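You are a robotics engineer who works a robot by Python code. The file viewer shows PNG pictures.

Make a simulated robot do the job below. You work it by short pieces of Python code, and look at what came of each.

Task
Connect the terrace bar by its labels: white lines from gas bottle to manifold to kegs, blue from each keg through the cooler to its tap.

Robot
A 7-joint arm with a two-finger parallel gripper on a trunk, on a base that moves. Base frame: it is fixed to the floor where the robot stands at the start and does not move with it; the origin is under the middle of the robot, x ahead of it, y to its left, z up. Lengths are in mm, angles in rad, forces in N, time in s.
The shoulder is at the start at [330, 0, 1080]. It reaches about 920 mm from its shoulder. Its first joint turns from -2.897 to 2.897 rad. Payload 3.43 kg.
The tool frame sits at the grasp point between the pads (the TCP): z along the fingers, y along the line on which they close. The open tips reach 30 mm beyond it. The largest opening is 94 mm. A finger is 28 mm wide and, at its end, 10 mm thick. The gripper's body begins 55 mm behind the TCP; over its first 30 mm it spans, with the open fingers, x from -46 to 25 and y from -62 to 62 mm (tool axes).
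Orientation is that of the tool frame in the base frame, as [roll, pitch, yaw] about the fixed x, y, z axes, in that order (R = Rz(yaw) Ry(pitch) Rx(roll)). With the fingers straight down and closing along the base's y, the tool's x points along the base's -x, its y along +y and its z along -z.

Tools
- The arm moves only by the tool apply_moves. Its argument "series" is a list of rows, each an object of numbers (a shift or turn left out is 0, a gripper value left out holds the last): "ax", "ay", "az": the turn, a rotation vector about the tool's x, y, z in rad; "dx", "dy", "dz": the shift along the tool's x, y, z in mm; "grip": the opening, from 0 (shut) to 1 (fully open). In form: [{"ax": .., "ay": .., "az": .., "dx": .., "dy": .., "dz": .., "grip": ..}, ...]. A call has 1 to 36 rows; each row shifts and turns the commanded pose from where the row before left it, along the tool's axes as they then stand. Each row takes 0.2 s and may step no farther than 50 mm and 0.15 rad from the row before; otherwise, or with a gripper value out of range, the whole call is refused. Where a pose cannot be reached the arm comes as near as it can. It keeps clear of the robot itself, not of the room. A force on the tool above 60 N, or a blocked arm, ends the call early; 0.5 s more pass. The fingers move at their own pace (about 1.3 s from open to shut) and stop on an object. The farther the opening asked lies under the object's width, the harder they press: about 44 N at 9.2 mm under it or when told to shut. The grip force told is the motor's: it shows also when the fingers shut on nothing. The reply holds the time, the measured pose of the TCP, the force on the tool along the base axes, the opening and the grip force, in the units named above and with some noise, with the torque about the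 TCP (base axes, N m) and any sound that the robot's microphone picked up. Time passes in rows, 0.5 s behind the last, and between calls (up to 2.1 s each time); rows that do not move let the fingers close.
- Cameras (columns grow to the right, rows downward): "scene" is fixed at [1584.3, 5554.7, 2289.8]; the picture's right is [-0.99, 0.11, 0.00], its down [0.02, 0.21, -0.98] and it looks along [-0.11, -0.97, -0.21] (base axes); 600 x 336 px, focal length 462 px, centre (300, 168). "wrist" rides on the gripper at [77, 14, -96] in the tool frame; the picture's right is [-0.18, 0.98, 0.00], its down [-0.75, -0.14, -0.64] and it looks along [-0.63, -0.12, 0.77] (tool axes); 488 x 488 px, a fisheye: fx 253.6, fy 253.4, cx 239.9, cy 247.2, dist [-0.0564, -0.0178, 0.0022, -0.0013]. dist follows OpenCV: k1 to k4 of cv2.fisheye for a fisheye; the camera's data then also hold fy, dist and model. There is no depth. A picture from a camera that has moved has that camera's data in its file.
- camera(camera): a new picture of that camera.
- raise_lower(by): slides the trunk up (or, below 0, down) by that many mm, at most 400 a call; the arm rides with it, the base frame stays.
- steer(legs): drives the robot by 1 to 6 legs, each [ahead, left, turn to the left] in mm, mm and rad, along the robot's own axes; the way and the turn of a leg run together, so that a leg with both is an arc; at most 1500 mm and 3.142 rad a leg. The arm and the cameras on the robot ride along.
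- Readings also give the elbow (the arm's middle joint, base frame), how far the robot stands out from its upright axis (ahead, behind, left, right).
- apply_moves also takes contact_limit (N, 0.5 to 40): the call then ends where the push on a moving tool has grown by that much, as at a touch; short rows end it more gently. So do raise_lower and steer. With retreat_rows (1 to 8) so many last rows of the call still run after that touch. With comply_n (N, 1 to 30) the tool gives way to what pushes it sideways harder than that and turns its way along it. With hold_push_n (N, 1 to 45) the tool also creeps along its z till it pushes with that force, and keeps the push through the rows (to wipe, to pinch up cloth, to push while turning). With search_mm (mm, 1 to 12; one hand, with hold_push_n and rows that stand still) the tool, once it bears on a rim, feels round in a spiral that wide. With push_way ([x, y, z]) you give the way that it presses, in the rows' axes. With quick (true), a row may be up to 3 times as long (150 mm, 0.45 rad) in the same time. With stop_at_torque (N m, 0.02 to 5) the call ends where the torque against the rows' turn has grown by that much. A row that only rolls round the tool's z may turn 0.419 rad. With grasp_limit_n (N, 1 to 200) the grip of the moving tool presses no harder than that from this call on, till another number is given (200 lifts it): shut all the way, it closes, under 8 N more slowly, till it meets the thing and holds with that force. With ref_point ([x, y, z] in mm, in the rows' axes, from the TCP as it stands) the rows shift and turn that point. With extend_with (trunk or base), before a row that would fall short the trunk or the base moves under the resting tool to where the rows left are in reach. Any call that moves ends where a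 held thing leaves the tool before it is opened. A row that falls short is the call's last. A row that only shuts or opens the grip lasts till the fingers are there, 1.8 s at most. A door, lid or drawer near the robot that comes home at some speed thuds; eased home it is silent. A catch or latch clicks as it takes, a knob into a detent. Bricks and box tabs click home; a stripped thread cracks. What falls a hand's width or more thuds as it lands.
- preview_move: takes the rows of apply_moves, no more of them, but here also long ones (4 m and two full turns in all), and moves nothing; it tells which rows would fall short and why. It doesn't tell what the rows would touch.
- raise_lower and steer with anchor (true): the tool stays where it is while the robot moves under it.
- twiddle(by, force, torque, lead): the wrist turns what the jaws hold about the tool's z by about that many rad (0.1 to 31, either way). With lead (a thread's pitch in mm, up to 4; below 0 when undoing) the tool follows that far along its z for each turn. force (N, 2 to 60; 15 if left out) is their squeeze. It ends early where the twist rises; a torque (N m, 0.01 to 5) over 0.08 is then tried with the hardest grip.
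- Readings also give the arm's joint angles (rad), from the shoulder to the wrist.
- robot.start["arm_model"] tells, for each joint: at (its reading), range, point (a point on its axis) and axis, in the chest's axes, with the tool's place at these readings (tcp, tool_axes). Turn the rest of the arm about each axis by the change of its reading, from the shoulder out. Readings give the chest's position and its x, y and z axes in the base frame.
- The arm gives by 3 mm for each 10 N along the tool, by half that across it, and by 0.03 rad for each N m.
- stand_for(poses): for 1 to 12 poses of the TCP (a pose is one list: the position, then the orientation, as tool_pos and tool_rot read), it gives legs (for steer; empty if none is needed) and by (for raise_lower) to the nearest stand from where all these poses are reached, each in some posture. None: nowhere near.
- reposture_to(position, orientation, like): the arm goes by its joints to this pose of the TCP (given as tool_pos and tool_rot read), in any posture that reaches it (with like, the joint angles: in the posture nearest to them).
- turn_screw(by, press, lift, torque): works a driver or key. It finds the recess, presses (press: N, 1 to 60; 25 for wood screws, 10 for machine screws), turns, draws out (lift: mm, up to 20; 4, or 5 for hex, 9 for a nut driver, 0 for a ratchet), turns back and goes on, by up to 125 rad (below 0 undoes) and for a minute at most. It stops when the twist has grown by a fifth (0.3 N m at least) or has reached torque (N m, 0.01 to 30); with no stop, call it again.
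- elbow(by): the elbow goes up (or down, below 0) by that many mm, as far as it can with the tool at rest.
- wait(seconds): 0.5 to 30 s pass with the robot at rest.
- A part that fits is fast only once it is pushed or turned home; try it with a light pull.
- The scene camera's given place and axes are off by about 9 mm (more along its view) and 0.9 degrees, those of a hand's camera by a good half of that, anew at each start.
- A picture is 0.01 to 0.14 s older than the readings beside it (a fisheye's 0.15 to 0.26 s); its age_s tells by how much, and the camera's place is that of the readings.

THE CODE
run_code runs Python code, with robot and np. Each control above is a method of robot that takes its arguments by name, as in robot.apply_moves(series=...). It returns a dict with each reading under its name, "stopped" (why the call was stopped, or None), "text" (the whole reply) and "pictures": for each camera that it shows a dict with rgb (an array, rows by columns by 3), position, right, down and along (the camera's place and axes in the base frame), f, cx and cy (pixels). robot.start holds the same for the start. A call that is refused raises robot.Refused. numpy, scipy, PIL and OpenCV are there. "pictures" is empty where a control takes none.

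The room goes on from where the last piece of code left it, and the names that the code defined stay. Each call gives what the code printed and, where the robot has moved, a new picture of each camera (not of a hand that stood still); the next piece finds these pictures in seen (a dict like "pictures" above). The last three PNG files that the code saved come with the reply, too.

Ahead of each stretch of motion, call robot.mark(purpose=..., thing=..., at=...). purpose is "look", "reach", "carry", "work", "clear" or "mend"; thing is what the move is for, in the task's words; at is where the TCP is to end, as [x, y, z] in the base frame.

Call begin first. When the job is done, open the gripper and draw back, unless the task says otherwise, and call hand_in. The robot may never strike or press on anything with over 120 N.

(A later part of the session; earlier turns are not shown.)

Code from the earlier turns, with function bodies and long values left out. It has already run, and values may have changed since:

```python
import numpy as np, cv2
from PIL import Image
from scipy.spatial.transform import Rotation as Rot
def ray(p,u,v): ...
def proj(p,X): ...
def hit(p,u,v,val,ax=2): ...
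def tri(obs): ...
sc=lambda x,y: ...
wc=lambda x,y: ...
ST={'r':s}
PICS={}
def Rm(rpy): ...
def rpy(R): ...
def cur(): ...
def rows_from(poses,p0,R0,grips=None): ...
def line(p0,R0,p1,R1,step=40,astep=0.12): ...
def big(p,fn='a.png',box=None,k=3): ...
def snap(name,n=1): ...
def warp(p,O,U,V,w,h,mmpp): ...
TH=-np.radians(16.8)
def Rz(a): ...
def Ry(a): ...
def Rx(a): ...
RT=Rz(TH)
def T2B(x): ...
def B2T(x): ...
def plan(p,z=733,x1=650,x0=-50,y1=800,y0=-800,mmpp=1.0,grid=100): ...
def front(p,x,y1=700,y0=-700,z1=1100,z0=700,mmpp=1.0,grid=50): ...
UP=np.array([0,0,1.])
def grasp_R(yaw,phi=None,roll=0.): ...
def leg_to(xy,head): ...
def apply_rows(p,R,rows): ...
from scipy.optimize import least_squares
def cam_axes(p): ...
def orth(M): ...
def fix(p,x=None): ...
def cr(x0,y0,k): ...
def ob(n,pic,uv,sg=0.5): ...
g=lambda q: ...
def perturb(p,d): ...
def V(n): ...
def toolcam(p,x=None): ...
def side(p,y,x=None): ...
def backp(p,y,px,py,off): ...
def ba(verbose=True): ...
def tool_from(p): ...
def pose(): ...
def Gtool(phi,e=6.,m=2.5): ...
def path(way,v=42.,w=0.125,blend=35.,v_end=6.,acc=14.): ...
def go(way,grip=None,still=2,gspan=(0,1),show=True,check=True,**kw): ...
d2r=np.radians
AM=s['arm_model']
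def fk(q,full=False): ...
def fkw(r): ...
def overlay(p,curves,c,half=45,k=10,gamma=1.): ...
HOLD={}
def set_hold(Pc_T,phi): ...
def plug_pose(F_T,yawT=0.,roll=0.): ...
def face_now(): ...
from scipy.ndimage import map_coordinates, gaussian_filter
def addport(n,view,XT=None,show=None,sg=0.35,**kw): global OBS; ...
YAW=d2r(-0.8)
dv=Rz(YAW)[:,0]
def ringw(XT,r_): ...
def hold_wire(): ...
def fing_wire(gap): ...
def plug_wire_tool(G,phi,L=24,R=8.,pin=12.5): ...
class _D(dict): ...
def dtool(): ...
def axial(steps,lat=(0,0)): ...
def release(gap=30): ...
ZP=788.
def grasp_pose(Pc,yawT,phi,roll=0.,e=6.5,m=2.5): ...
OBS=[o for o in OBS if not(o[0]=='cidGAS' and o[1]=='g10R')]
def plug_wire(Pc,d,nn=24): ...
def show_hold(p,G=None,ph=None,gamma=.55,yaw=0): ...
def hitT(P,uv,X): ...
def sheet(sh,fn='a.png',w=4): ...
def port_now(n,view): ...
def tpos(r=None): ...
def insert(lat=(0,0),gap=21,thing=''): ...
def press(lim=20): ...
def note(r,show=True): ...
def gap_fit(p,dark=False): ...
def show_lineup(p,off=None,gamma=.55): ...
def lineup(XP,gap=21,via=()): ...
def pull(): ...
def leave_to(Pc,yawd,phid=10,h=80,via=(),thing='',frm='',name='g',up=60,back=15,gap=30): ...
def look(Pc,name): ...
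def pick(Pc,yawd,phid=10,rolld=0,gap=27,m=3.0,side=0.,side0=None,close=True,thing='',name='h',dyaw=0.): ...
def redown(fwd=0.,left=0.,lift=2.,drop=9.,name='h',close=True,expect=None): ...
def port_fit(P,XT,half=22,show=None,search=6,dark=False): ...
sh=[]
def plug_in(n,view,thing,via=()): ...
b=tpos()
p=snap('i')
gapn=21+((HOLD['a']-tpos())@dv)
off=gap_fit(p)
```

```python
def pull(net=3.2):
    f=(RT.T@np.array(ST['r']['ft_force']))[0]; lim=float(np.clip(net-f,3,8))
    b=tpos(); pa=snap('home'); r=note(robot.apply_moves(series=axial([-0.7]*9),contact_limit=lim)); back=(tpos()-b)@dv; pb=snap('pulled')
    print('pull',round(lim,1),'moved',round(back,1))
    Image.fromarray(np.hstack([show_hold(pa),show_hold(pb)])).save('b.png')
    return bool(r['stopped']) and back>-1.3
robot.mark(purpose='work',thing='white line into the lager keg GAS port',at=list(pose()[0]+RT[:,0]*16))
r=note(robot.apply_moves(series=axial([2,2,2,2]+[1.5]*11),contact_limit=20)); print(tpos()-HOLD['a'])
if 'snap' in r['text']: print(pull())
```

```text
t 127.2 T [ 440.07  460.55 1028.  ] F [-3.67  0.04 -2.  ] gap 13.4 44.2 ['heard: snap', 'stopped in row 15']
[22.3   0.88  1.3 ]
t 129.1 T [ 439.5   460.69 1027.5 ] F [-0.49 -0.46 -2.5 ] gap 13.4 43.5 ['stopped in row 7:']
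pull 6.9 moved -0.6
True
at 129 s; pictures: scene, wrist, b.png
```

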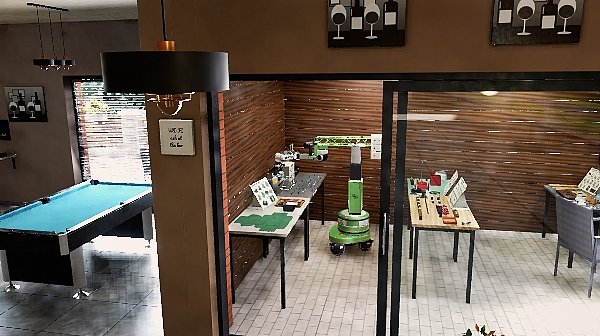

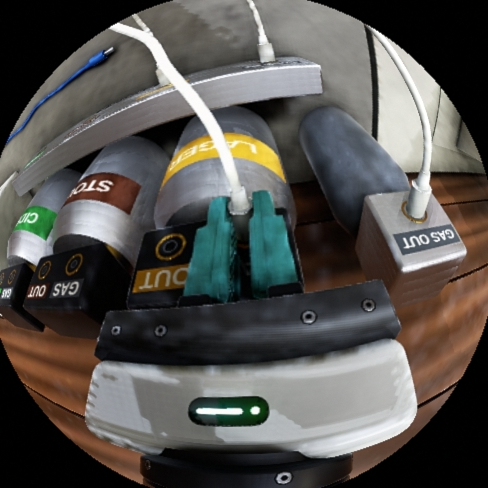

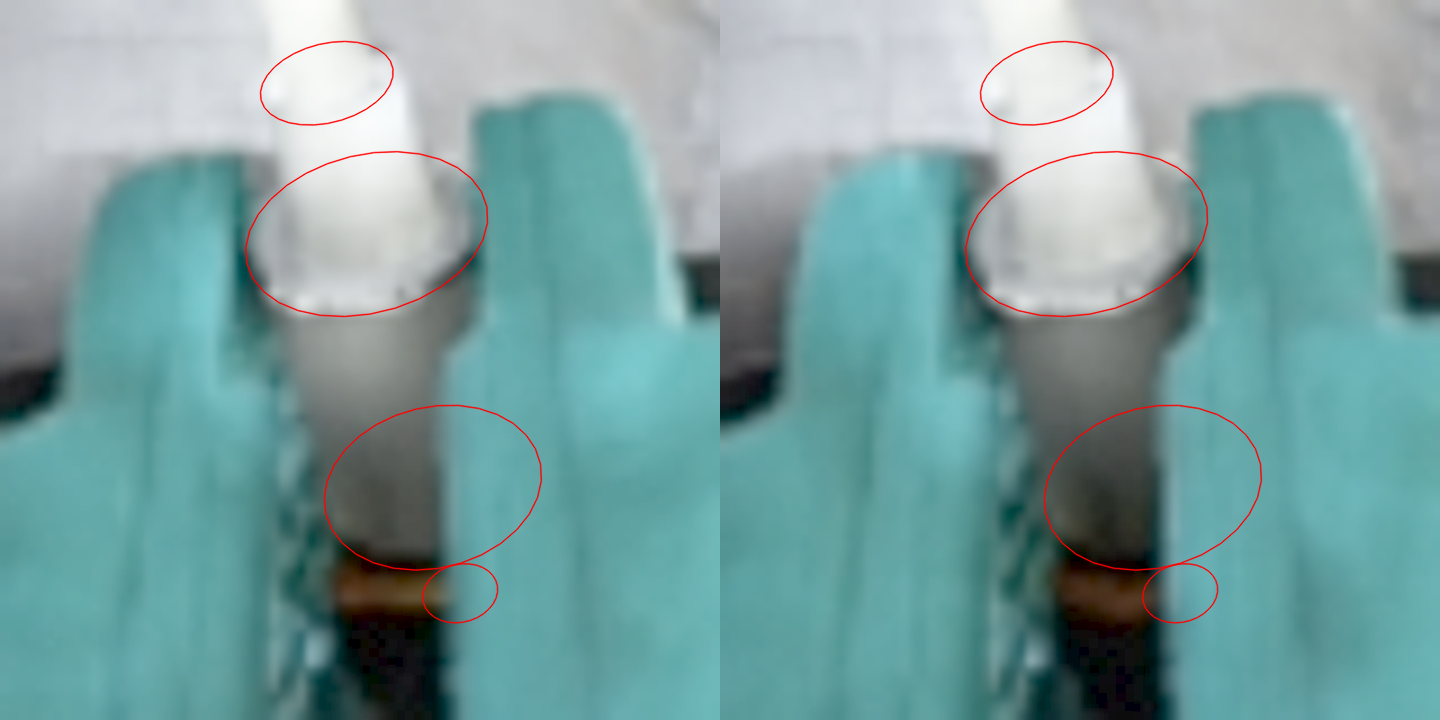

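```python
P=V('start'); print('wall foot',[B2T(hit(P,*wc(*uv),0)).round(0) for uv in((316,130),(301,300),(310,480))])
p0,R0=pose()
robot.mark(purpose='clear',thing='plug in the lager keg GAS port',at=list(p0+UP*55-RT[:,0]*25)); release()
phi=d2r(10); pg,Rg=grasp_pose([223,-104,ZP],d2r(-90),phi)
robot.mark(purpose='reach',thing='blue line for the lager tap, right plug',at=list(pg))
go([(p0+UP*50-RT[:,0]*20,R0),(T2B([260,360,1075]),grasp_R(d2r(-60)+TH,phi))],still=0,blend=25)
def drive(X,Y):
    r=note(robot.steer(legs=[leg_to(T2B([X-330,Y,0]),TH)])); print('chest',B2T(r['chest position']),'head',np.degrees(np.arctan2(r['chest axes'][0][1],r['chest axes'][0][0])-TH),r['stands out']); return r
drive(-110,-125)
go([(pg-Rg[:,2]*75,Rg)],still=4)
look([223,-104],'g7R')
```

```text
wall foot [array([-523., -699.,    0.]), array([-180., -706.,    0.]), array([ 167., -712.,    0.])]
t 132.8 rows 12 T [ 258.8   360.19 1075.7 ] err [-1.2   0.19  0.7 ] [-0. -4.  1.] F [-0.45 -1.28  0.4 ] gap 30.5 stop None q [0.904, 1.777, -1.417, 2.473, 1.731, -1.656, 2.644] elbow [ 149.   61. 1285.]
t 135.8 T [ 260.47  -91.52 1075.4 ] F [-0.17  0.57 -0.6 ] gap 30.5 0.1 []
chest [-110.45 -126.84 1202.2 ] head -0.26860603720429577 [750.0, 450.0, 340.0, 341.0]
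PREVIEW: would fall short: row 5, 6 (row 5: joint 6, 7 at its end (1 is at the shoulder); short by 20.0 mm and 0.052 rad; another posture of the arm reaches the last pose; with extend_with the robot looks for a place from which the rows are in reach)
Traceback (most recent call last):
  File "code53", line 11, in <module>
    go([(pg-Rg[:,2]*75,Rg)],still=4)
    ~~^^^^^^^^^^^^^^^^^^^^^^^^^^^^^^
  File "code17", line 43, in go
    if 'every row is in reach' not in t: print('PREVIEW:',t); raise RuntimeError('not in reach')
                                                              ^^^^^^^^^^^^^^^^^^^^^^^^^^^^^^^^^^
RuntimeError: not in reach
at 136 s; pictures: scene, wrist
```

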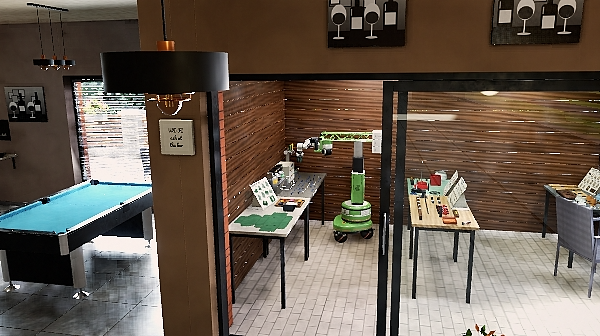

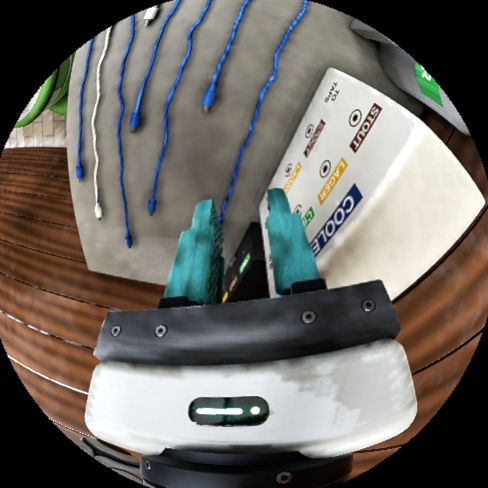

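```python
LO=np.array([a for a,b in AM['range']]);HI=np.array([b for a,b in AM['range']])
def ik(p,R,ez,q0,chest=None):
    "joints for a base-frame pose with the elbow ez above the shoulder"
    r=ST['r']; Ch=orth(np.array(r['chest axes']).T); c=np.array(r['chest position']) if chest is None else T2B(chest)
    pl=Ch.T@(p-c);Rl=Ch.T@R
    def res(q):
        a,B_,pts=fk(q,True); return np.r_[a-pl,Rot.from_matrix(orth(B_)@Rl.T).as_rotvec()*300,(pts[3][2]-ez)*.2]
    o=least_squares(res,q0); return o.x,np.abs(o.fun).max(),B2T(c+Ch@fk(o.x,True)[2][3])
q0=np.array(ST['r']['joint angles']); print(q0,B2T(ST['r']['elbow']))
for ez in(80,0,-80,-160,-220,-260):
    for nm,pp in(('hover',pg-Rg[:,2]*75),('grasp',pg)):
        q,e,el=ik(pp,Rg,ez,q0); print(ez,nm,q,round(e,1),el.round(0))
for ch in([-110,-60,1202],[-170,-125,1202],[-110,-125,1300],[-110,-125,1100]):
    print(ch,[ik(pg,Rg,ez,q0,ch)[0] for ez in(-80,-200)])
```

```text
[ 0.9   1.78 -1.42  2.47  1.73 -1.66  2.64] [ 140.9  -385.74 1281.5 ]
80 hover [ 0.67  1.84 -2.18  2.48  1.29 -1.16  3.37] 0.0 [ 192. -330. 1282.]
80 grasp [ 0.48  1.87 -2.54  2.38  1.07 -0.87  3.52] 0.0 [ 222. -276. 1282.]
0 hover [ 0.79  1.61 -2.02  2.48  1.26 -1.44  3.3 ] 0.0 [ 174. -368. 1202.]
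0 grasp [ 0.7   1.64 -2.31  2.38  1.08 -1.2   3.35] 0.0 [ 191. -347. 1202.]
-80 hover [ 0.87  1.39 -1.91  2.48  1.21 -1.69  3.22] 0.0 [ 150. -381. 1122.]
-80 grasp [ 0.84  1.41 -2.16  2.38  1.03 -1.48  3.22] 0.0 [ 152. -379. 1122.]
-160 hover [ 0.92  1.15 -1.81  2.47  1.12 -1.94  3.13] 0.0 [ 120. -372. 1042.]
-160 grasp [ 0.96  1.17 -2.05  2.37  0.95 -1.73  3.08] 0.0 [ 108. -382. 1042.]
-220 hover [ 0.94  0.95 -1.73  2.47  1.03 -2.13  3.03] 0.0 [  94. -347.  982.]
-220 grasp [ 1.03  0.98 -1.98  2.36  0.85 -1.91  2.95] 0.0 [  72. -366.  982.]
-260 hover [ 0.94  0.8  -1.66  2.46  0.93 -2.26  2.93] 0.0 [  74. -319.  942.]
-260 grasp [ 1.07  0.83 -1.93  2.34  0.75 -2.03  2.84] 0.0 [  45. -343.  942.]
[-110, -60, 1202] [array([ 1.05,  1.41, -2.18,  2.39,  0.98, -1.47,  3.04]), array([ 1.22,  1.05, -2.02,  2.38,  0.84, -1.84,  2.81])]
[-170, -125, 1202] [array([ 0.8 ,  1.4 , -2.07,  2.21,  1.11, -1.46,  3.08]), array([ 0.92,  1.03, -1.86,  2.19,  0.92, -1.83,  2.87])]
[-110, -125, 1300] [array([ 0.67,  1.43, -2.46,  2.17,  0.89, -1.16,  3.34]), array([ 0.96,  1.06, -2.23,  2.15,  0.75, -1.56,  3.02])]
[-110, -125, 1100] [array([ 0.92,  1.38, -1.81,  2.52,  1.27, -1.77,  3.18]), array([ 0.96,  1.01, -1.65,  2.51,  1.14, -2.14,  3.05])]
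at 136 s; pictures: none, as the robot has not moved
```

```python
def preview(way,**pk):
    p0,R0=pose(); ps=path([(p0,R0)]+way,**pk); return len(ps),robot.preview_move(series=rows_from(ps,p0,R0))['text']
for hd,gd,ph in((-72,-90,10),(-72,-87,10),(-75,-85,10),(-72,-88,6),(-72,-88,14)):
    a=grasp_pose([223,-104,ZP],d2r(hd),d2r(ph)); b=grasp_pose([223,-104,ZP],d2r(gd),d2r(ph)); c=grasp_pose([223,-104,ZP],d2r((gd+hd)/2-3),d2r(ph))
    print(hd,gd,ph,preview([(a[0]-a[1][:,2]*70,a[1]),(c[0]+UP*25,c[1]),(b[0]+UP*8,b[1]),b],v=25,blend=10))
```

```text
-72 -90 10 (13, 'every row is in reach')
-72 -87 10 (13, 'every row is in reach')
-75 -85 10 (13, 'every row is in reach')
-72 -88 6 (13, 'every row is in reach')
-72 -88 14 (13, 'every row is in reach')
at 136 s; pictures: scene, wrist
```

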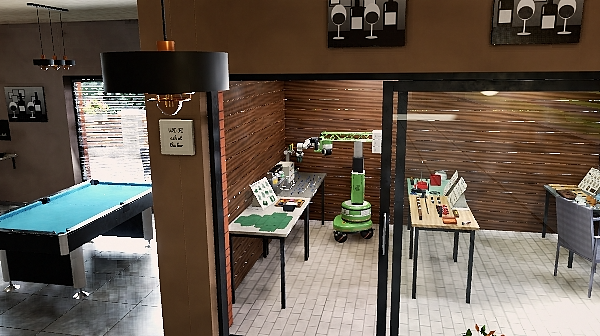

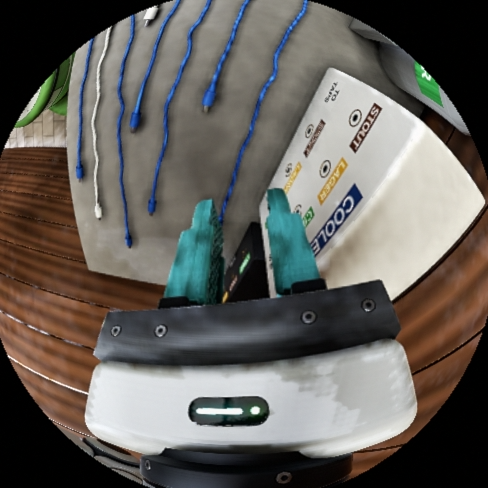

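```python
note(robot.wait(seconds=0.5),False)
p=snap('v4'); big(p,'c.png')
a=grasp_pose([223,-104,ZP],d2r(-74),d2r(10))
go([(a[0]-a[1][:,2]*62,a[1])],still=4)
look([223,-104],'g7R')
```

```text
t 139.5 rows 12 T [218.55 -86.69 877.05] err [ 0.86 -1.23  2.69] [-2.  4.  2.] F [-0.23 -0.28 -0.4 ] gap 30.5 stop None q [0.867, 1.466, -2.023, 2.51, 1.114, -1.571, 2.991] elbow [ 153. -385. 1146.]
at 140 s; pictures: scene, wrist, c.png, a.png, b.png
```

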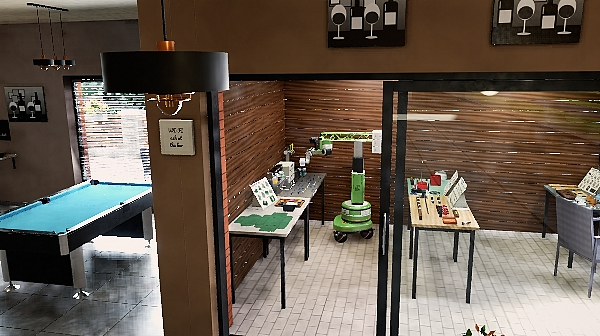

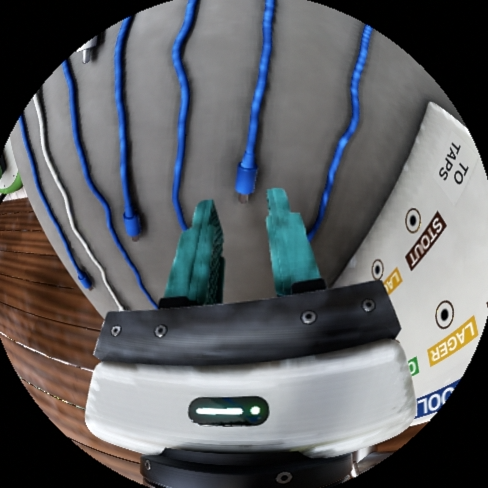

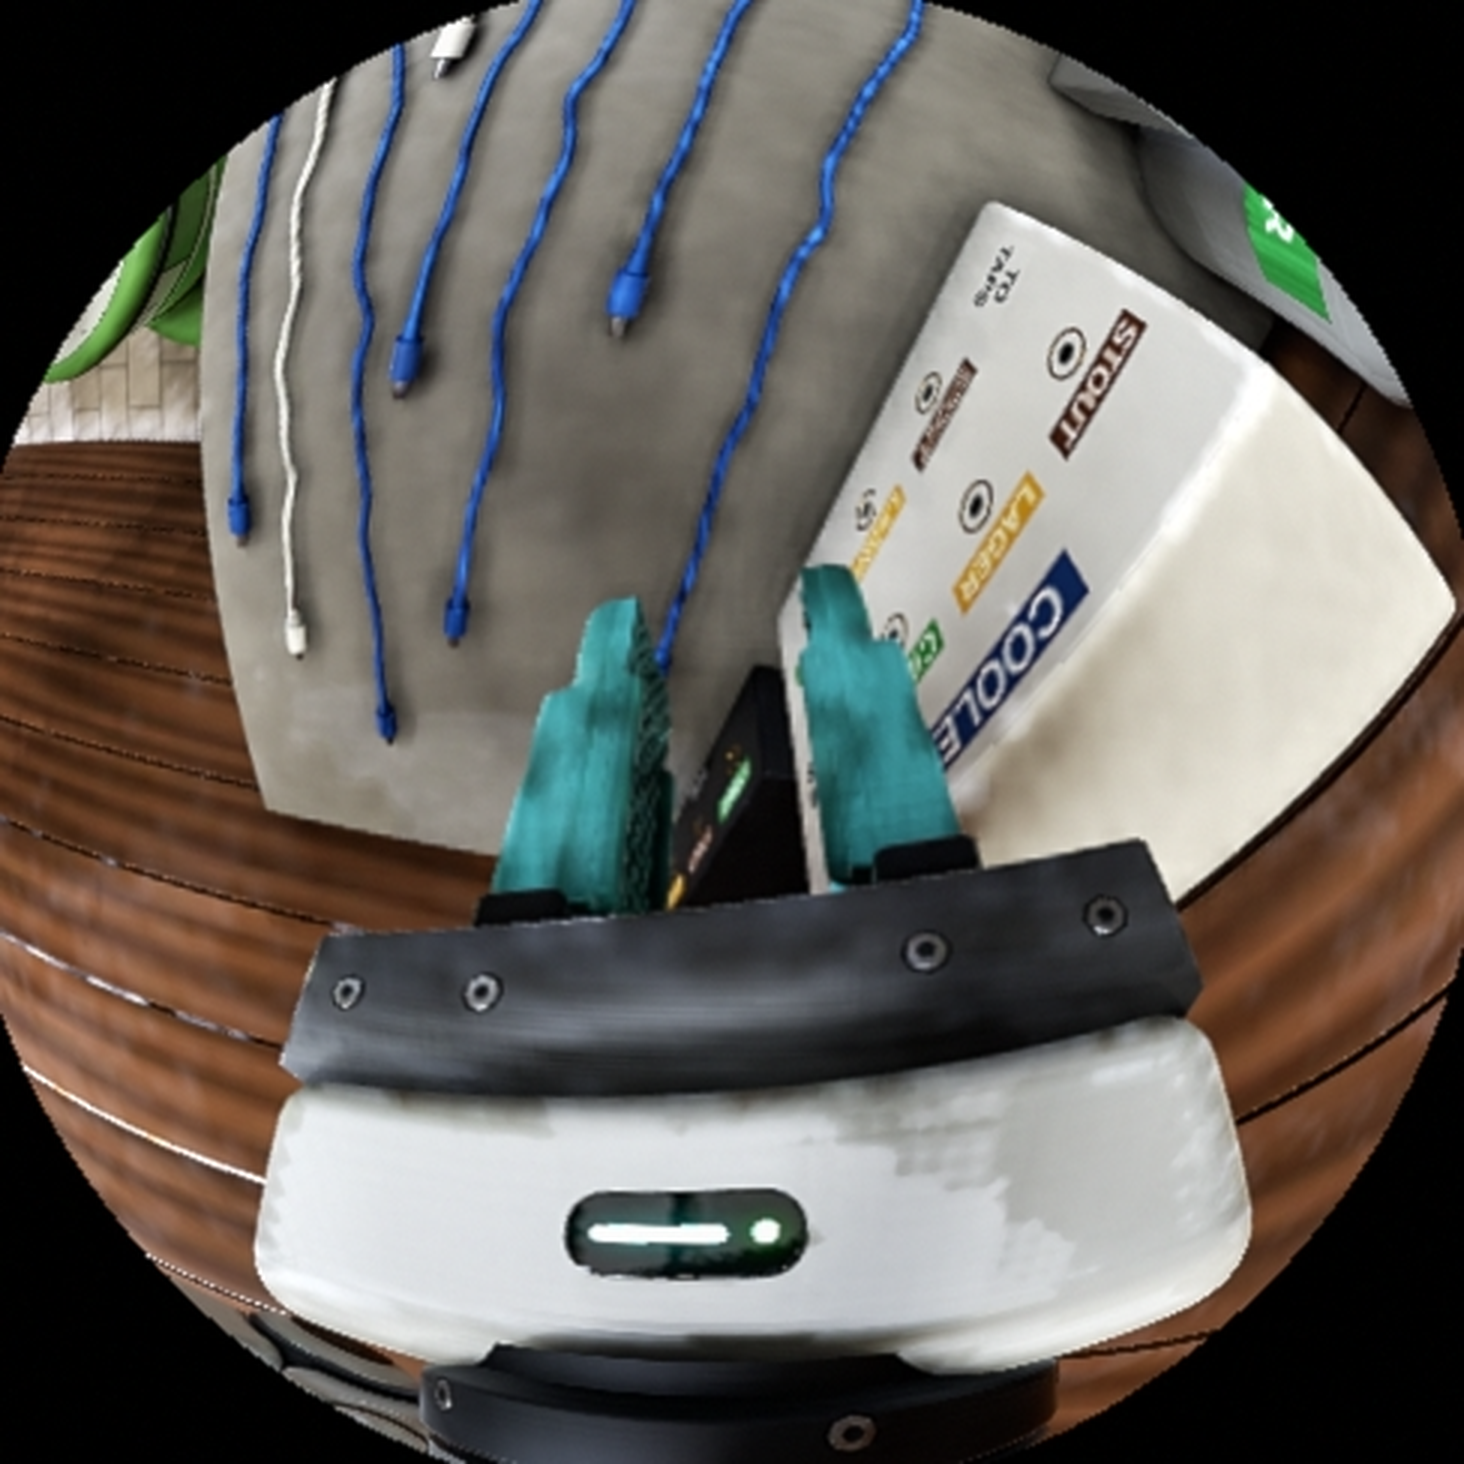

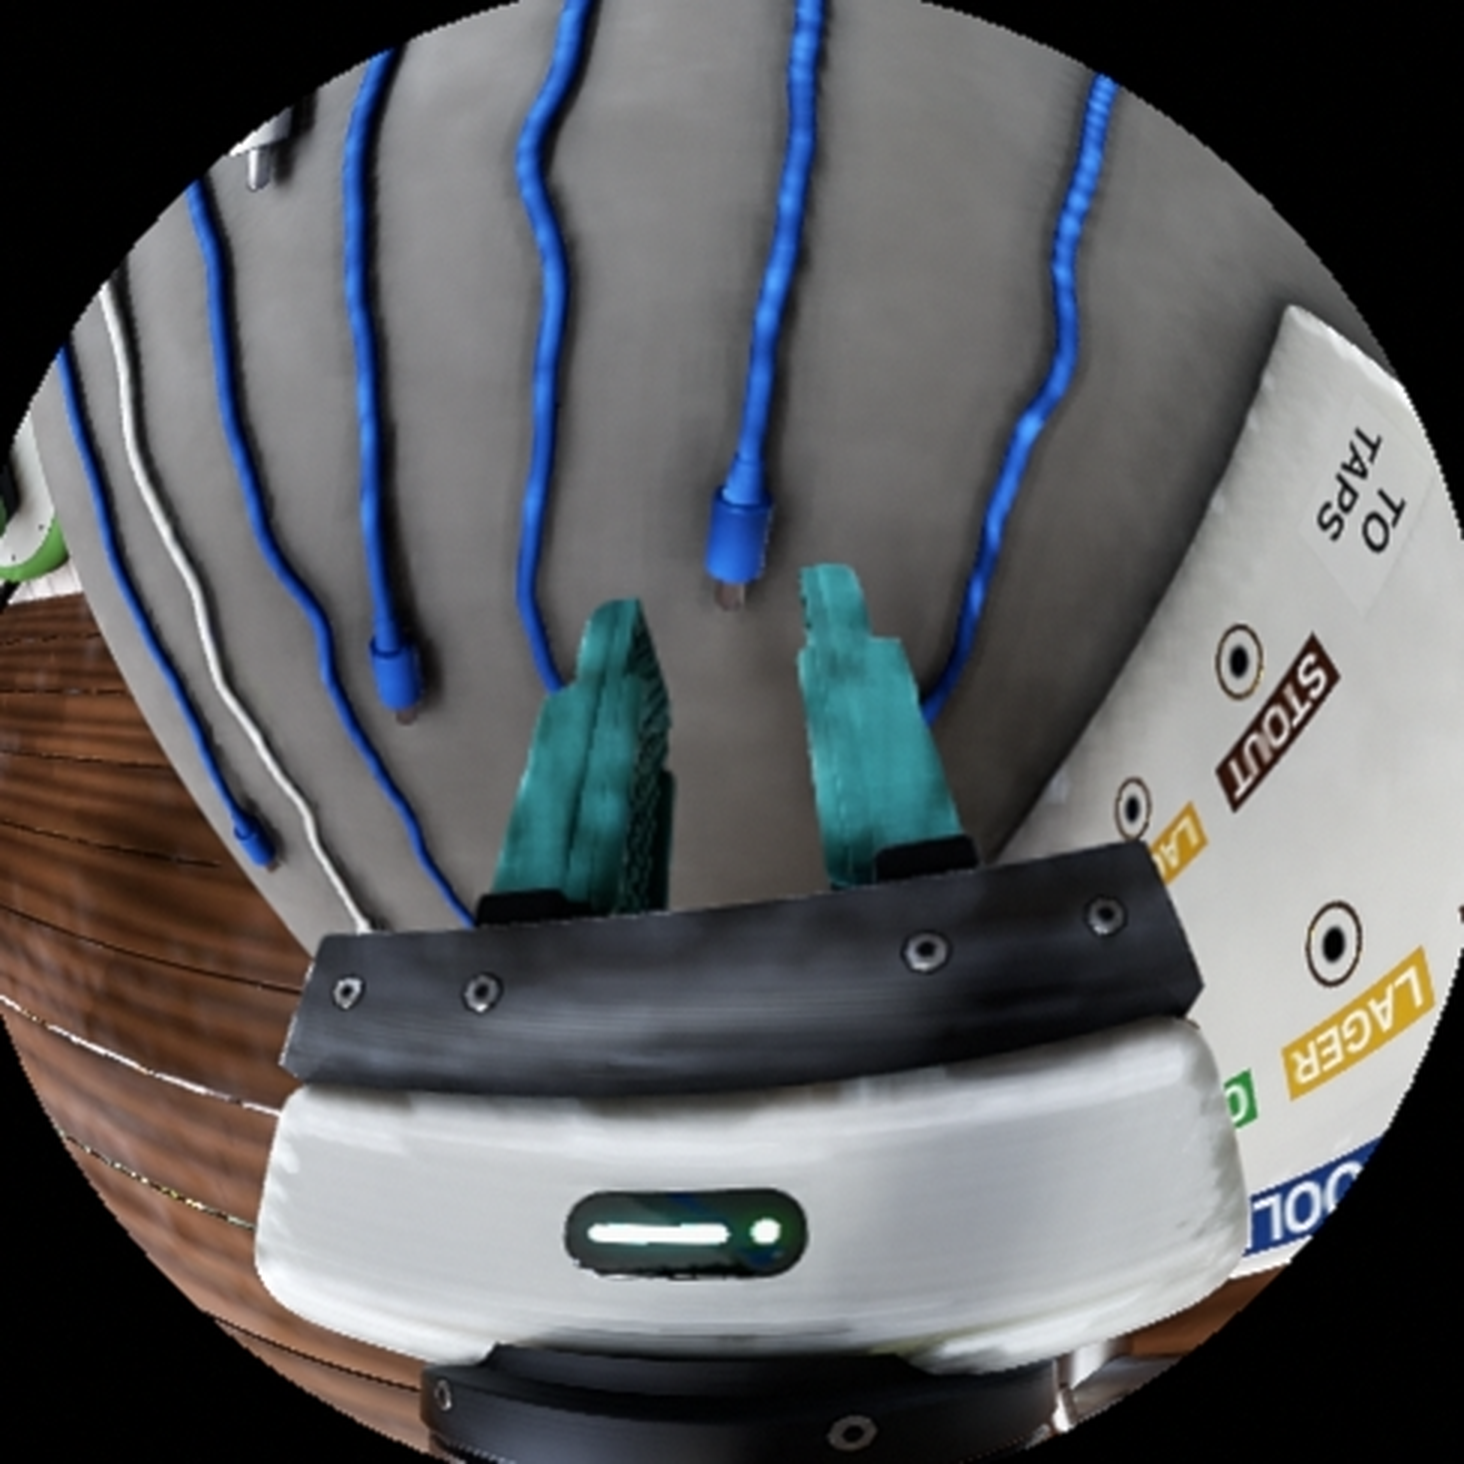

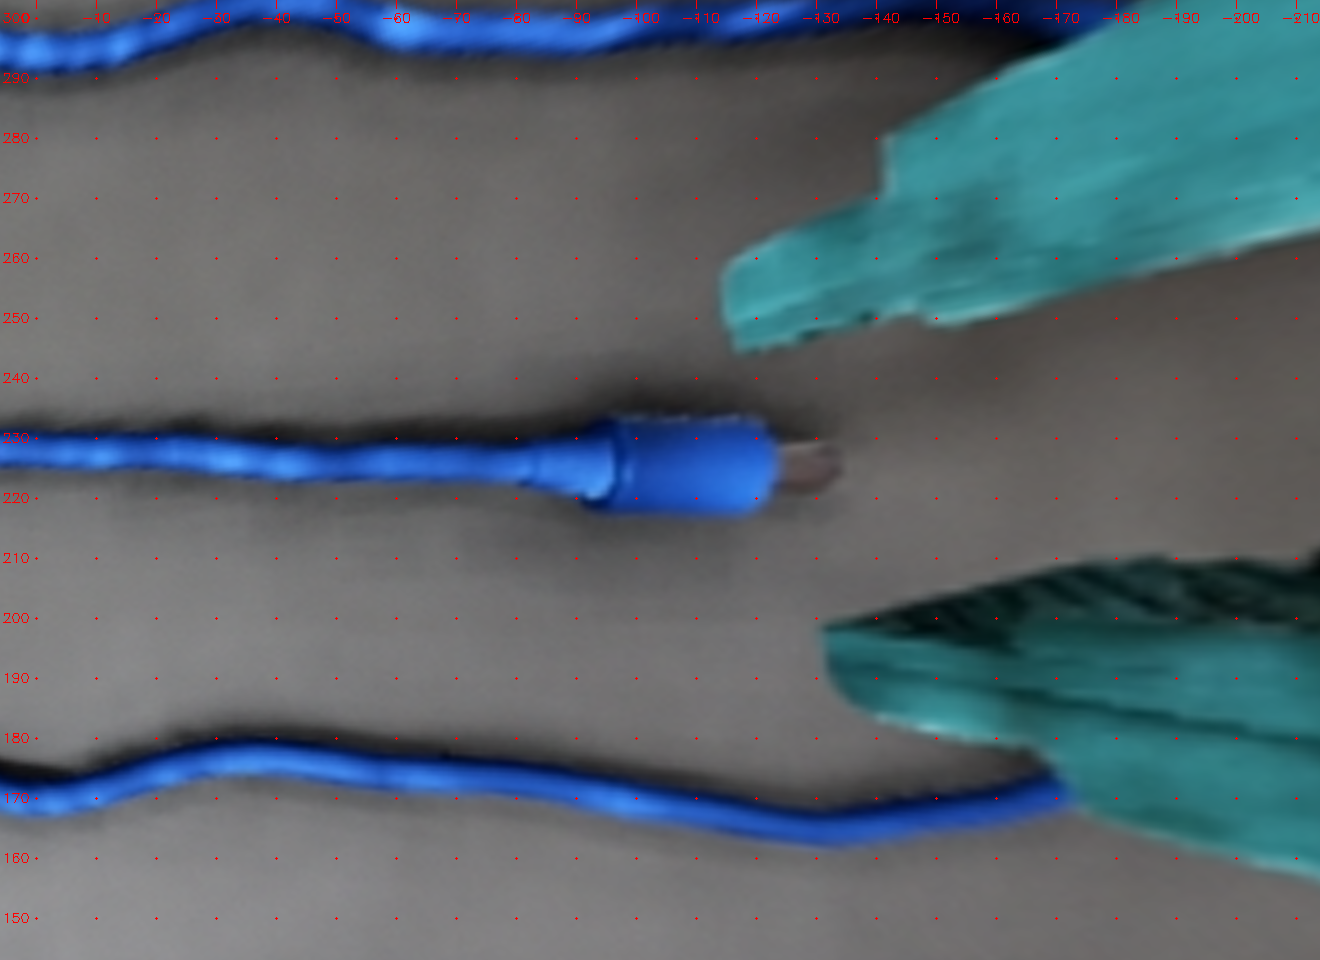

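```python
for v,dct in(('v4',{'cbSTO':(928,393),'cbLAG':(866,510),'ctSTO':(1066,353),'ctLAG':(976,506)}),('g7R',{'cbSTO':(1238,661),'cbLAG':(1133,807),'ctLAG':(1333,944)})):
    for n,uv in dct.items(): addport(n,v,hitT(fix(PICS[v]),wc(*uv),372),search=2,sg=0.5)
for n,uv in {'cbSTO':(511,373),'cbLAG':(414,398),'cbCID':(326,425),'ctSTO':(614,467),'ctLAG':(506,488),'ctCID':(403,511)}.items(): ob(n,'v1',wc(*uv))
ob('cbSTO','g8R',wc(1072,821));ob('ctSTO','g8R',wc(1206,957))
for n,a_,b_ in(('p7R',(626,291),(738,538)),('p5R',(406,357),(397,678)),('p6R',(456,617),None)):
    ob(n,'v4',wc(*a_)); 
    if b_: ob(n,'g7R',wc(*b_))
x,DV,PT=ba(['cbSTO','cbLAG','cbCID','ctSTO','ctLAG','ctCID','tSTO','tLAG','tCID','p7R','p5R','p6R'])
b=grasp_pose([225.3,-106.5,ZP],d2r(-83),d2r(10)); print(preview([(b[0]+UP*24,b[1]),b],v=12,w=0.06,blend=8))
pick([225.3,-106.3],-83,gap=29,thing='blue line for the lager tap, right plug',name='h7R')
```

```text
cbSTO v4 [372.   -97.47 827.94] r 9.8 score 0.588
cbLAG v4 [ 372.   -173.36  825.46] r 8.95 score 0.393
ctSTO v4 [372.   -31.69 919.98] r 10.15 score 0.899
ctLAG v4 [ 372.   -107.12  918.34] r 9.9 score 0.759
cbSTO g7R [372.   -97.34 831.84] r 10.35 score 0.964
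cbLAG g7R [ 372.   -172.66  831.26] r 10.05 score 1.009
ctLAG g7R [ 372.   -106.86  921.12] r 10.25 score 0.964
cost 69.0 x [-0.0099, -0.0101, 0.0073, -0.3297, -1.5423, -6.0631] zp [788.96  13.46  29.27] fing [ 1.1  0.6  0.4 -1.   0.8 -0.5  1.2  0.3 -1.2  0.5 -1.4 -1.1]
c10L [-0.9  0.8  1.1] [-0.7  0.8 -0.6]
c10R [-0.5  0.5  0.2] [-0.7  0.1  0.4]
c8L [-0.  -0.1  0.1] [ 0.6  0.6 -0. ]
c8R [ 0.3 -0.1 -0.1] [ 0.   0.4 -0.1]
g10L [ 0.6  0.  -0.8] [ 0.4 -0.9 -0.2]
g10Lb [-0.2 -0.1 -0.2] [ 0.5 -1.6  0.3]
g10R [ 0.8 -0.7 -0.5] [ 0.3  0.5 -0.3]
g7R [ 1.2 -1.1 -0.8] [-0.1  2.8 -2.1]
g8L [-0.   0.1 -0.3] [-0.8 -1.3  0.6]
g8R [-0.4 -0.1  0.2] [ 0.5 -0.4  0.6]
i10L [-0.5  0.2 -0.7] [-1.3 -0.2  0.7]
start [0.3 0.  0.4] [0.6 0.6 0.4]
v1 [11.2 22.4  4.1] [-3.8 -0.3  3.4]
v2b [-0.6 -0.4 -1.2] [ 0.7 -1.5 -0.4]
v3 [ 1.4 -0.2  0.2] [-0.8 -0.1  0.2]
v4 [-0.4  0.1  1.2] [1.1 0.3 0.2]
cbCID [1080.31 -621.85  401.49] [('v1', [-0.0, -0.0])]
cbLAG [ 372.01 -170.49  829.14] [('v4', [0.1, -0.2]), ('g7R', [0.1, 0.1]), ('v1', [-0.2, -0.1])]
cbSTO [373.49 -95.71 828.61] [('g8L', [0.0, -0.1]), ('v4', [0.4, -0.3]), ('g7R', [0.0, 0.1]), ('v1', [-0.0, -0.1]), ('g8R', [0.1, 0.3])]
ctCID [ 4034.91 -1614.81  -578.48] [('v1', [0.0, -0.0])]
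ctLAG [ 373.2  -105.47  919.25] [('v4', [0.3, -0.3]), ('g7R', [-0.0, 0.2]), ('v1', [-0.5, -0.2])]
ctSTO [373.84 -30.84 919.04] [('g8L', [-0.1, 0.1]), ('v4', [-0.2, -0.1]), ('v1', [0.0, -0.3]), ('g8R', [0.0, -0.1])]
p5R [ 116.55 -158.82  789.36] [('v1', [-0.6, 0.2]), ('v4', [-0.0, 0.4]), ('g7R', [0.1, -0.9])]
p6R [ 163.54 -340.57  788.88] [('v1', [0.5, -0.1]), ('start', [-0.3, 0.2]), ('v4', [-0.3, 0.2])]
p7R [ 224.08 -102.44  788.84] [('v1', [0.2, 0.1]), ('start', [0.5, 0.2]), ('v4', [0.1, 0.5]), ('g7R', [-0.2, -0.0])]
tCID [ 373.14 -387.61  825.15] [('v1', [-0.0, 0.0])]
tLAG [ 369.2  -545.83  825.13] [('v1', [-0.2, -0.1]), ('start', [0.0, 0.2])]
tSTO [ 373.33 -470.38  825.17] [('v1', [0.2, 0.2]), ('start', [0.1, -0.3])]
(6, 'every row is in reach')
  >> ['stopped in row 11']
touch True off plan [ 1.92  1.24 -0.16] F [ 0.65 -0.43  1.6 ]
t 145.2 T [225.17 -96.75 811.7 ] F [-0.25 -0.91  1.3 ] gap 14.5 43.9 []
at 145 s; pictures: scene, wrist, a.png
```

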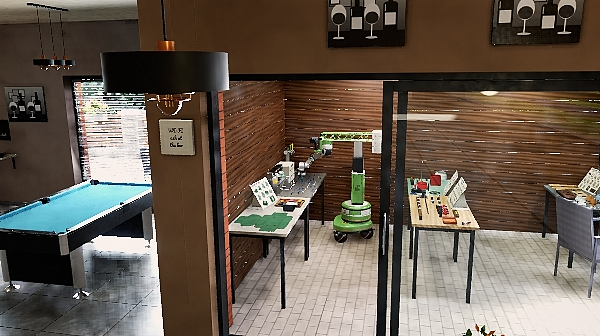

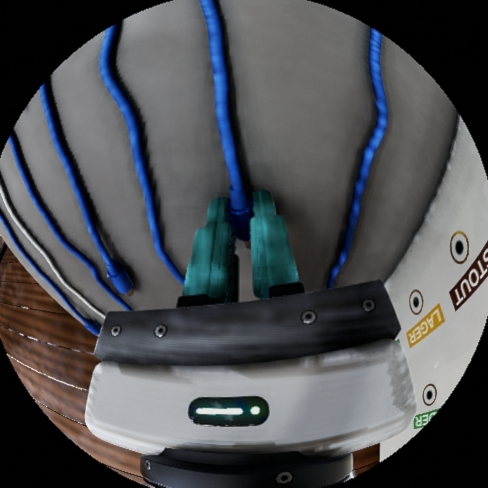

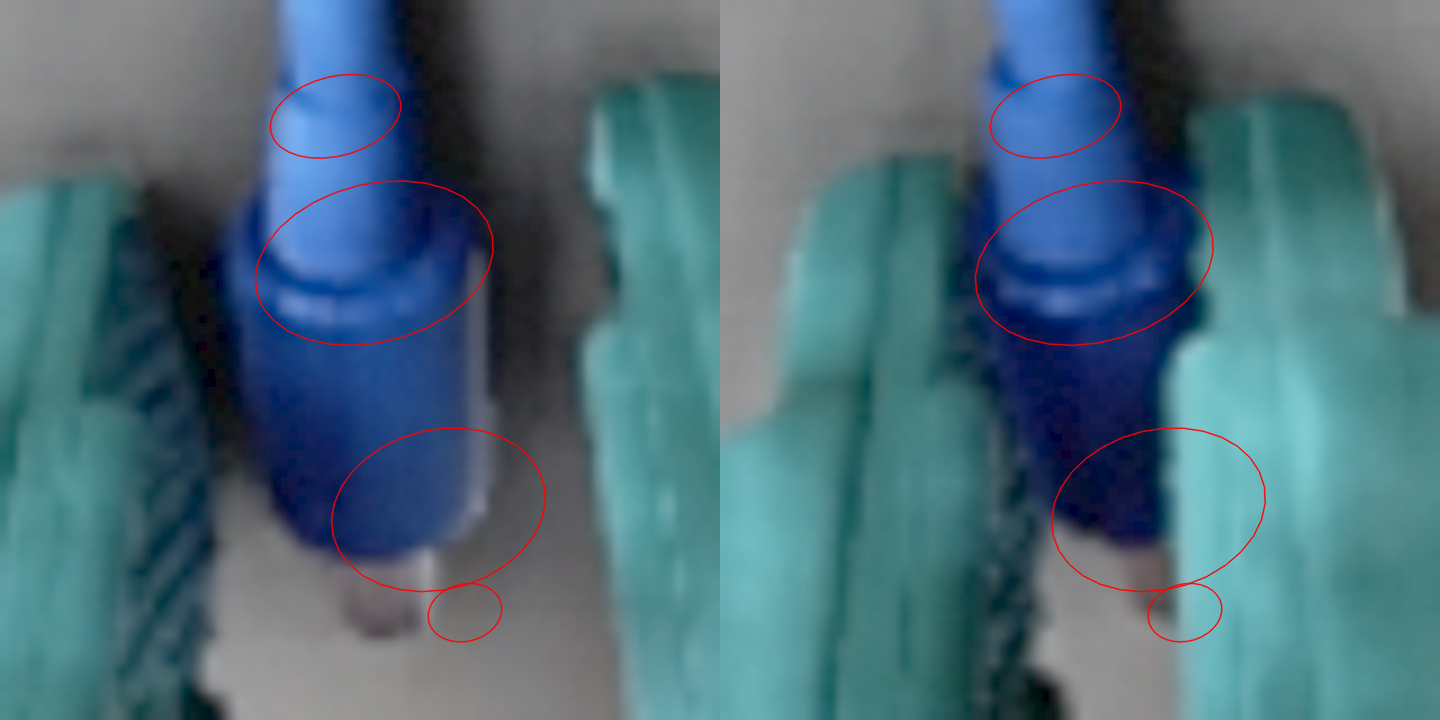

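```python
OBS=[o for o in OBS if o[0] not in('cbCID','ctCID')]
HOLD.update(G=Gtool(d2r(10),7,0.5))
robot.mark(purpose='carry',thing='blue line to the LAGER tap',at=list(plug_pose([369,-546,825],YAW)[0]))
go([plug_pose([232,-150,838],d2r(-72)),plug_pose([290,-370,838],d2r(-55)),plug_pose([338,-478,829],YAW)],still=4)
p=snap('c7R'); big(p,'b.png')
def hold_sheet(p,sh):
    sh=sh+[np.zeros_like(sh[0])]*(3-len(sh)); Image.fromarray(np.hstack([show_hold(p),np.vstack([cv2.resize(s_,(240,240)) for s_ in sh])])).save('a.png')
sh=[]
for n in('tLAG','tCID'): addport(n,'c7R',B2T(PT[n])-[3,0,0],show=sh,dark=True,search=8)
hold_sheet(p,sh)
```

```text
t 149.4 rows 21 T [ 318.86 -477.08  852.37] err [-0.63  0.66 -1.43] [  1.   4. -12.] F [ 0.92  0.07 -0.5 ] gap 14.5 stop None q [1.417, 1.663, -2.079, 1.812, 1.459, -0.901, 0.445] elbow [ -22. -488. 1214.]
tLAG c7R [ 366.2  -543.95  831.89] r 10.24 score 0.813
tCID c7R [ 370.14 -386.49  830.37] r 10.27 score 0.826
at 149 s; pictures: scene, wrist, b.png, a.png
```

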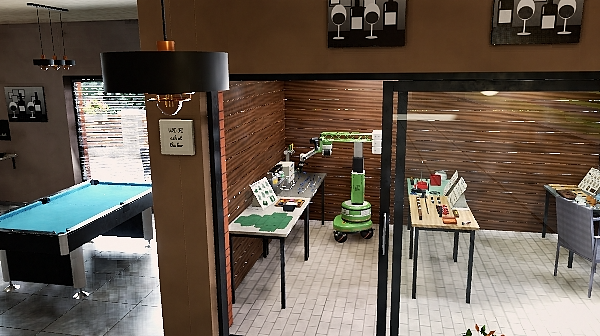

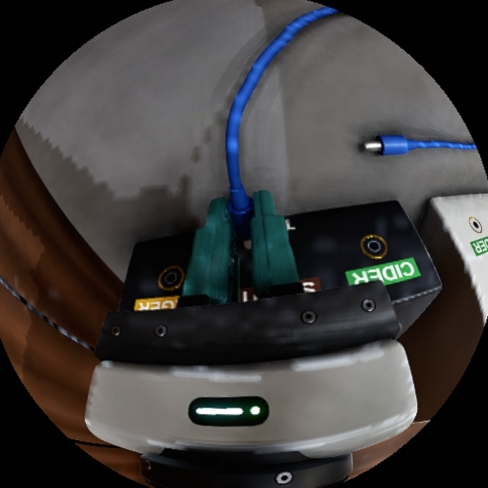

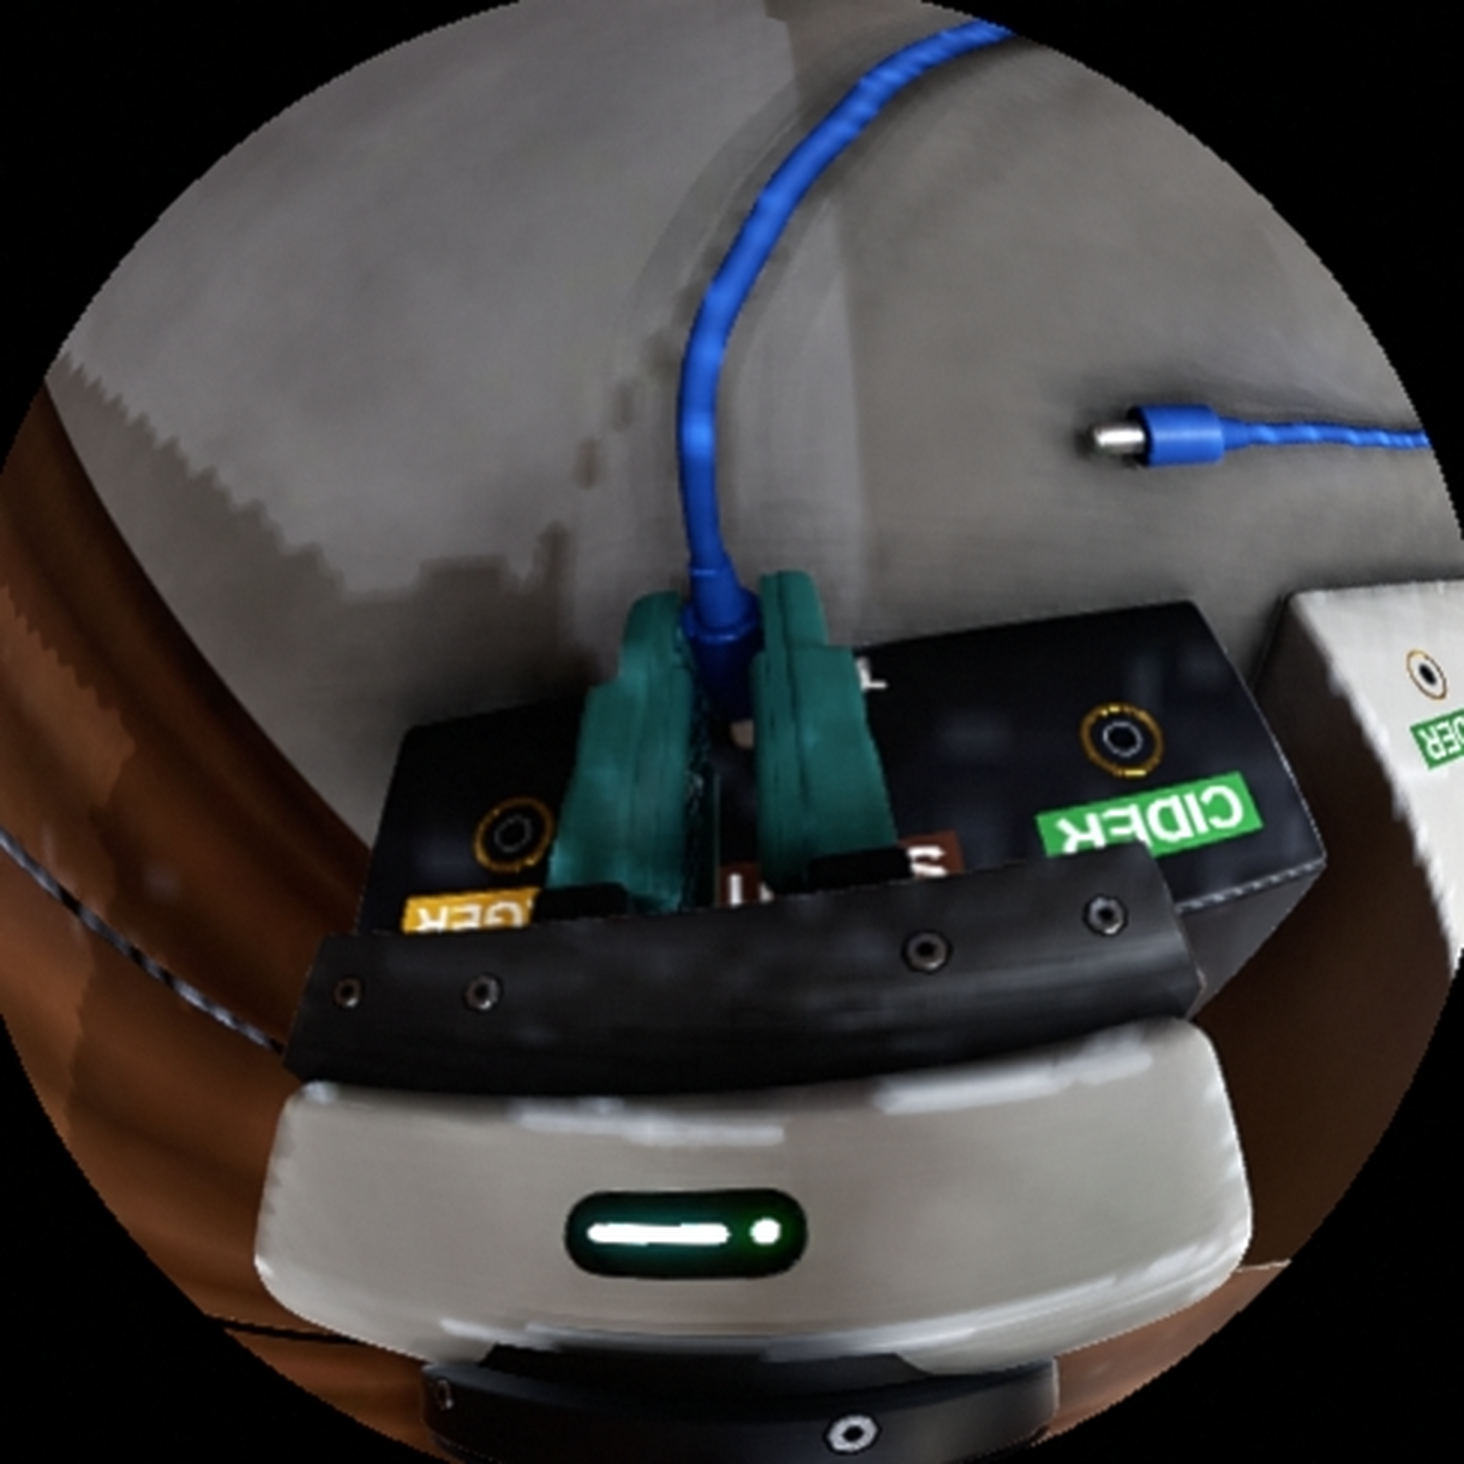

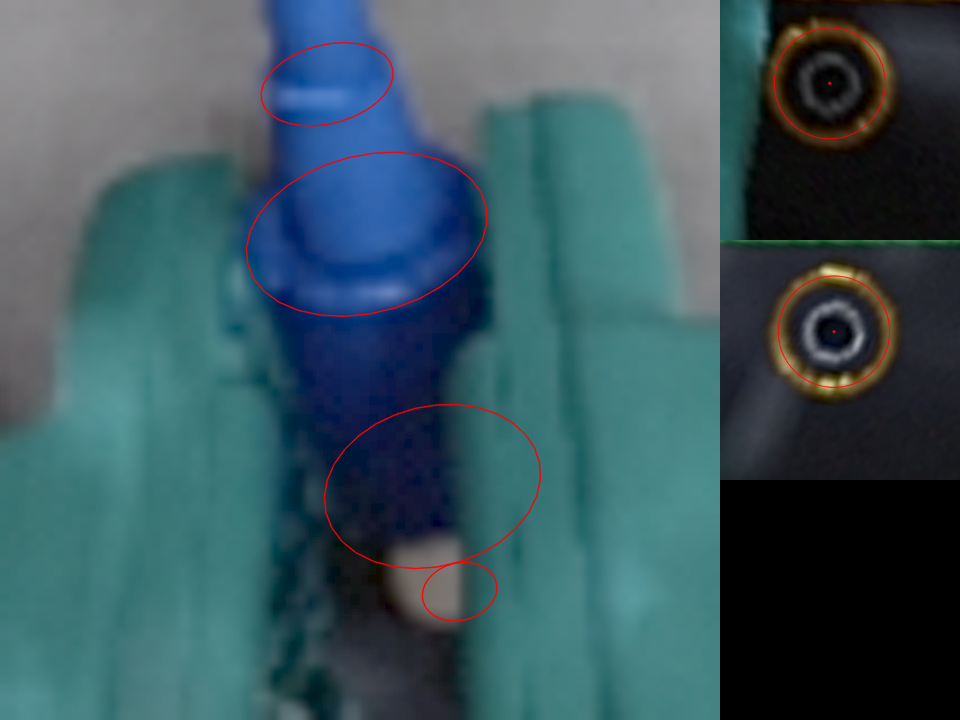

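```python
P=fix(PICS['c7R'])
addport('cbCID','c7R',hitT(P,wc(1426,674),371),search=2,sg=0.6); ob('cbCID','v1',wc(326,425))
ob('p9R','c7R',wc(1177,434)); ob('p9R','v1',wc(180,400),1)
PT['cbCID']=T2B([371,-245,829]); PT.pop('ctCID',None)
x,DV,PT=ba(['cbCID','tSTO','tLAG','tCID','p9R'])
XP=port_now('tLAG','c7R'); print(XP); off=lineup(XP)
```

```text
cbCID c7R [ 371.   -248.79  830.72] r 10.2 score 0.883
cost 71.7 x [-0.0101, -0.01, 0.0069, -0.3227, -1.5668, -6.1412] zp [789.02  13.47  29.27] fing [ 1.1  0.6  0.4 -1.   0.8 -0.5  1.2  0.3 -1.3  0.6 -1.4 -1.1]
c10L [-0.9  0.8  1.1] [-0.7  0.8 -0.7]
c10R [-0.5  0.5  0.2] [-0.7  0.1  0.4]
c7R [ 0.4  0.3 -0.1] [-0.5  0.4 -1.1]
c8L [ 0.  -0.1  0.1] [ 0.6  0.5 -0. ]
c8R [ 0.3 -0.1 -0. ] [ 0.   0.4 -0.1]
g10L [ 0.6  0.  -0.7] [ 0.5 -0.9 -0.1]
g10Lb [-0.2 -0.1 -0.2] [ 0.5 -1.5  0.3]
g10R [ 0.8 -0.8 -0.5] [ 0.3  0.4 -0.2]
g7R [ 1.1 -1.3 -0.8] [ 0.   2.6 -1.9]
g8L [-0.   0.  -0.3] [-0.6 -1.3  0.8]
g8R [-0.5 -0.1  0.2] [ 0.6 -0.4  0.8]
i10L [-0.5  0.2 -0.7] [-1.4 -0.2  0.6]
start [-0.3 -0.1  0.4] [0.5 0.5 0.6]
v1 [10.3 22.5  4.1] [-3.8 -0.   3.8]
v2b [-0.7 -0.3 -1.1] [ 0.8 -1.5 -0.5]
v3 [ 1.3 -0.2  0.3] [-0.8 -0.1  0.2]
v4 [-0.6 -0.   1.3] [1.3 0.1 0.4]
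cbCID [ 372.24 -245.75  828.41] [('c7R', [0.0, 0.1]), ('v1', [-0.1, -0.2])]
p9R [ 306.3  -360.05  788.94] [('c7R', [0.0, 0.0]), ('v1', [-0.4, 0.5])]
tCID [ 371.5  -385.17  827.77] [('v1', [0.3, 0.1]), ('c7R', [-0.0, -0.1])]
tLAG [ 369.79 -546.09  827.65] [('v1', [-0.1, 0.4]), ('start', [-0.1, 0.6]), ('c7R', [0.0, -0.1])]
tSTO [ 370.52 -467.97  827.78] [('v1', [0.1, 0.2]), ('start', [0.1, -0.3])]
[ 370.41 -546.38  828.81]
t 151.3 rows 9 T [ 331.69 -547.07  853.47] err [ 0.79 -1.25 -1.64] [-5. -5.  6.] F [-0.88  0.15 -1.  ] gap 14.5 stop None q [1.388, 1.618, -2.044, 1.55, 1.599, -0.922, 0.157] elbow [ -11. -485. 1202.]
offset left,up [2.75 0.  ]
at 151 s; pictures: scene, wrist, a.png
```

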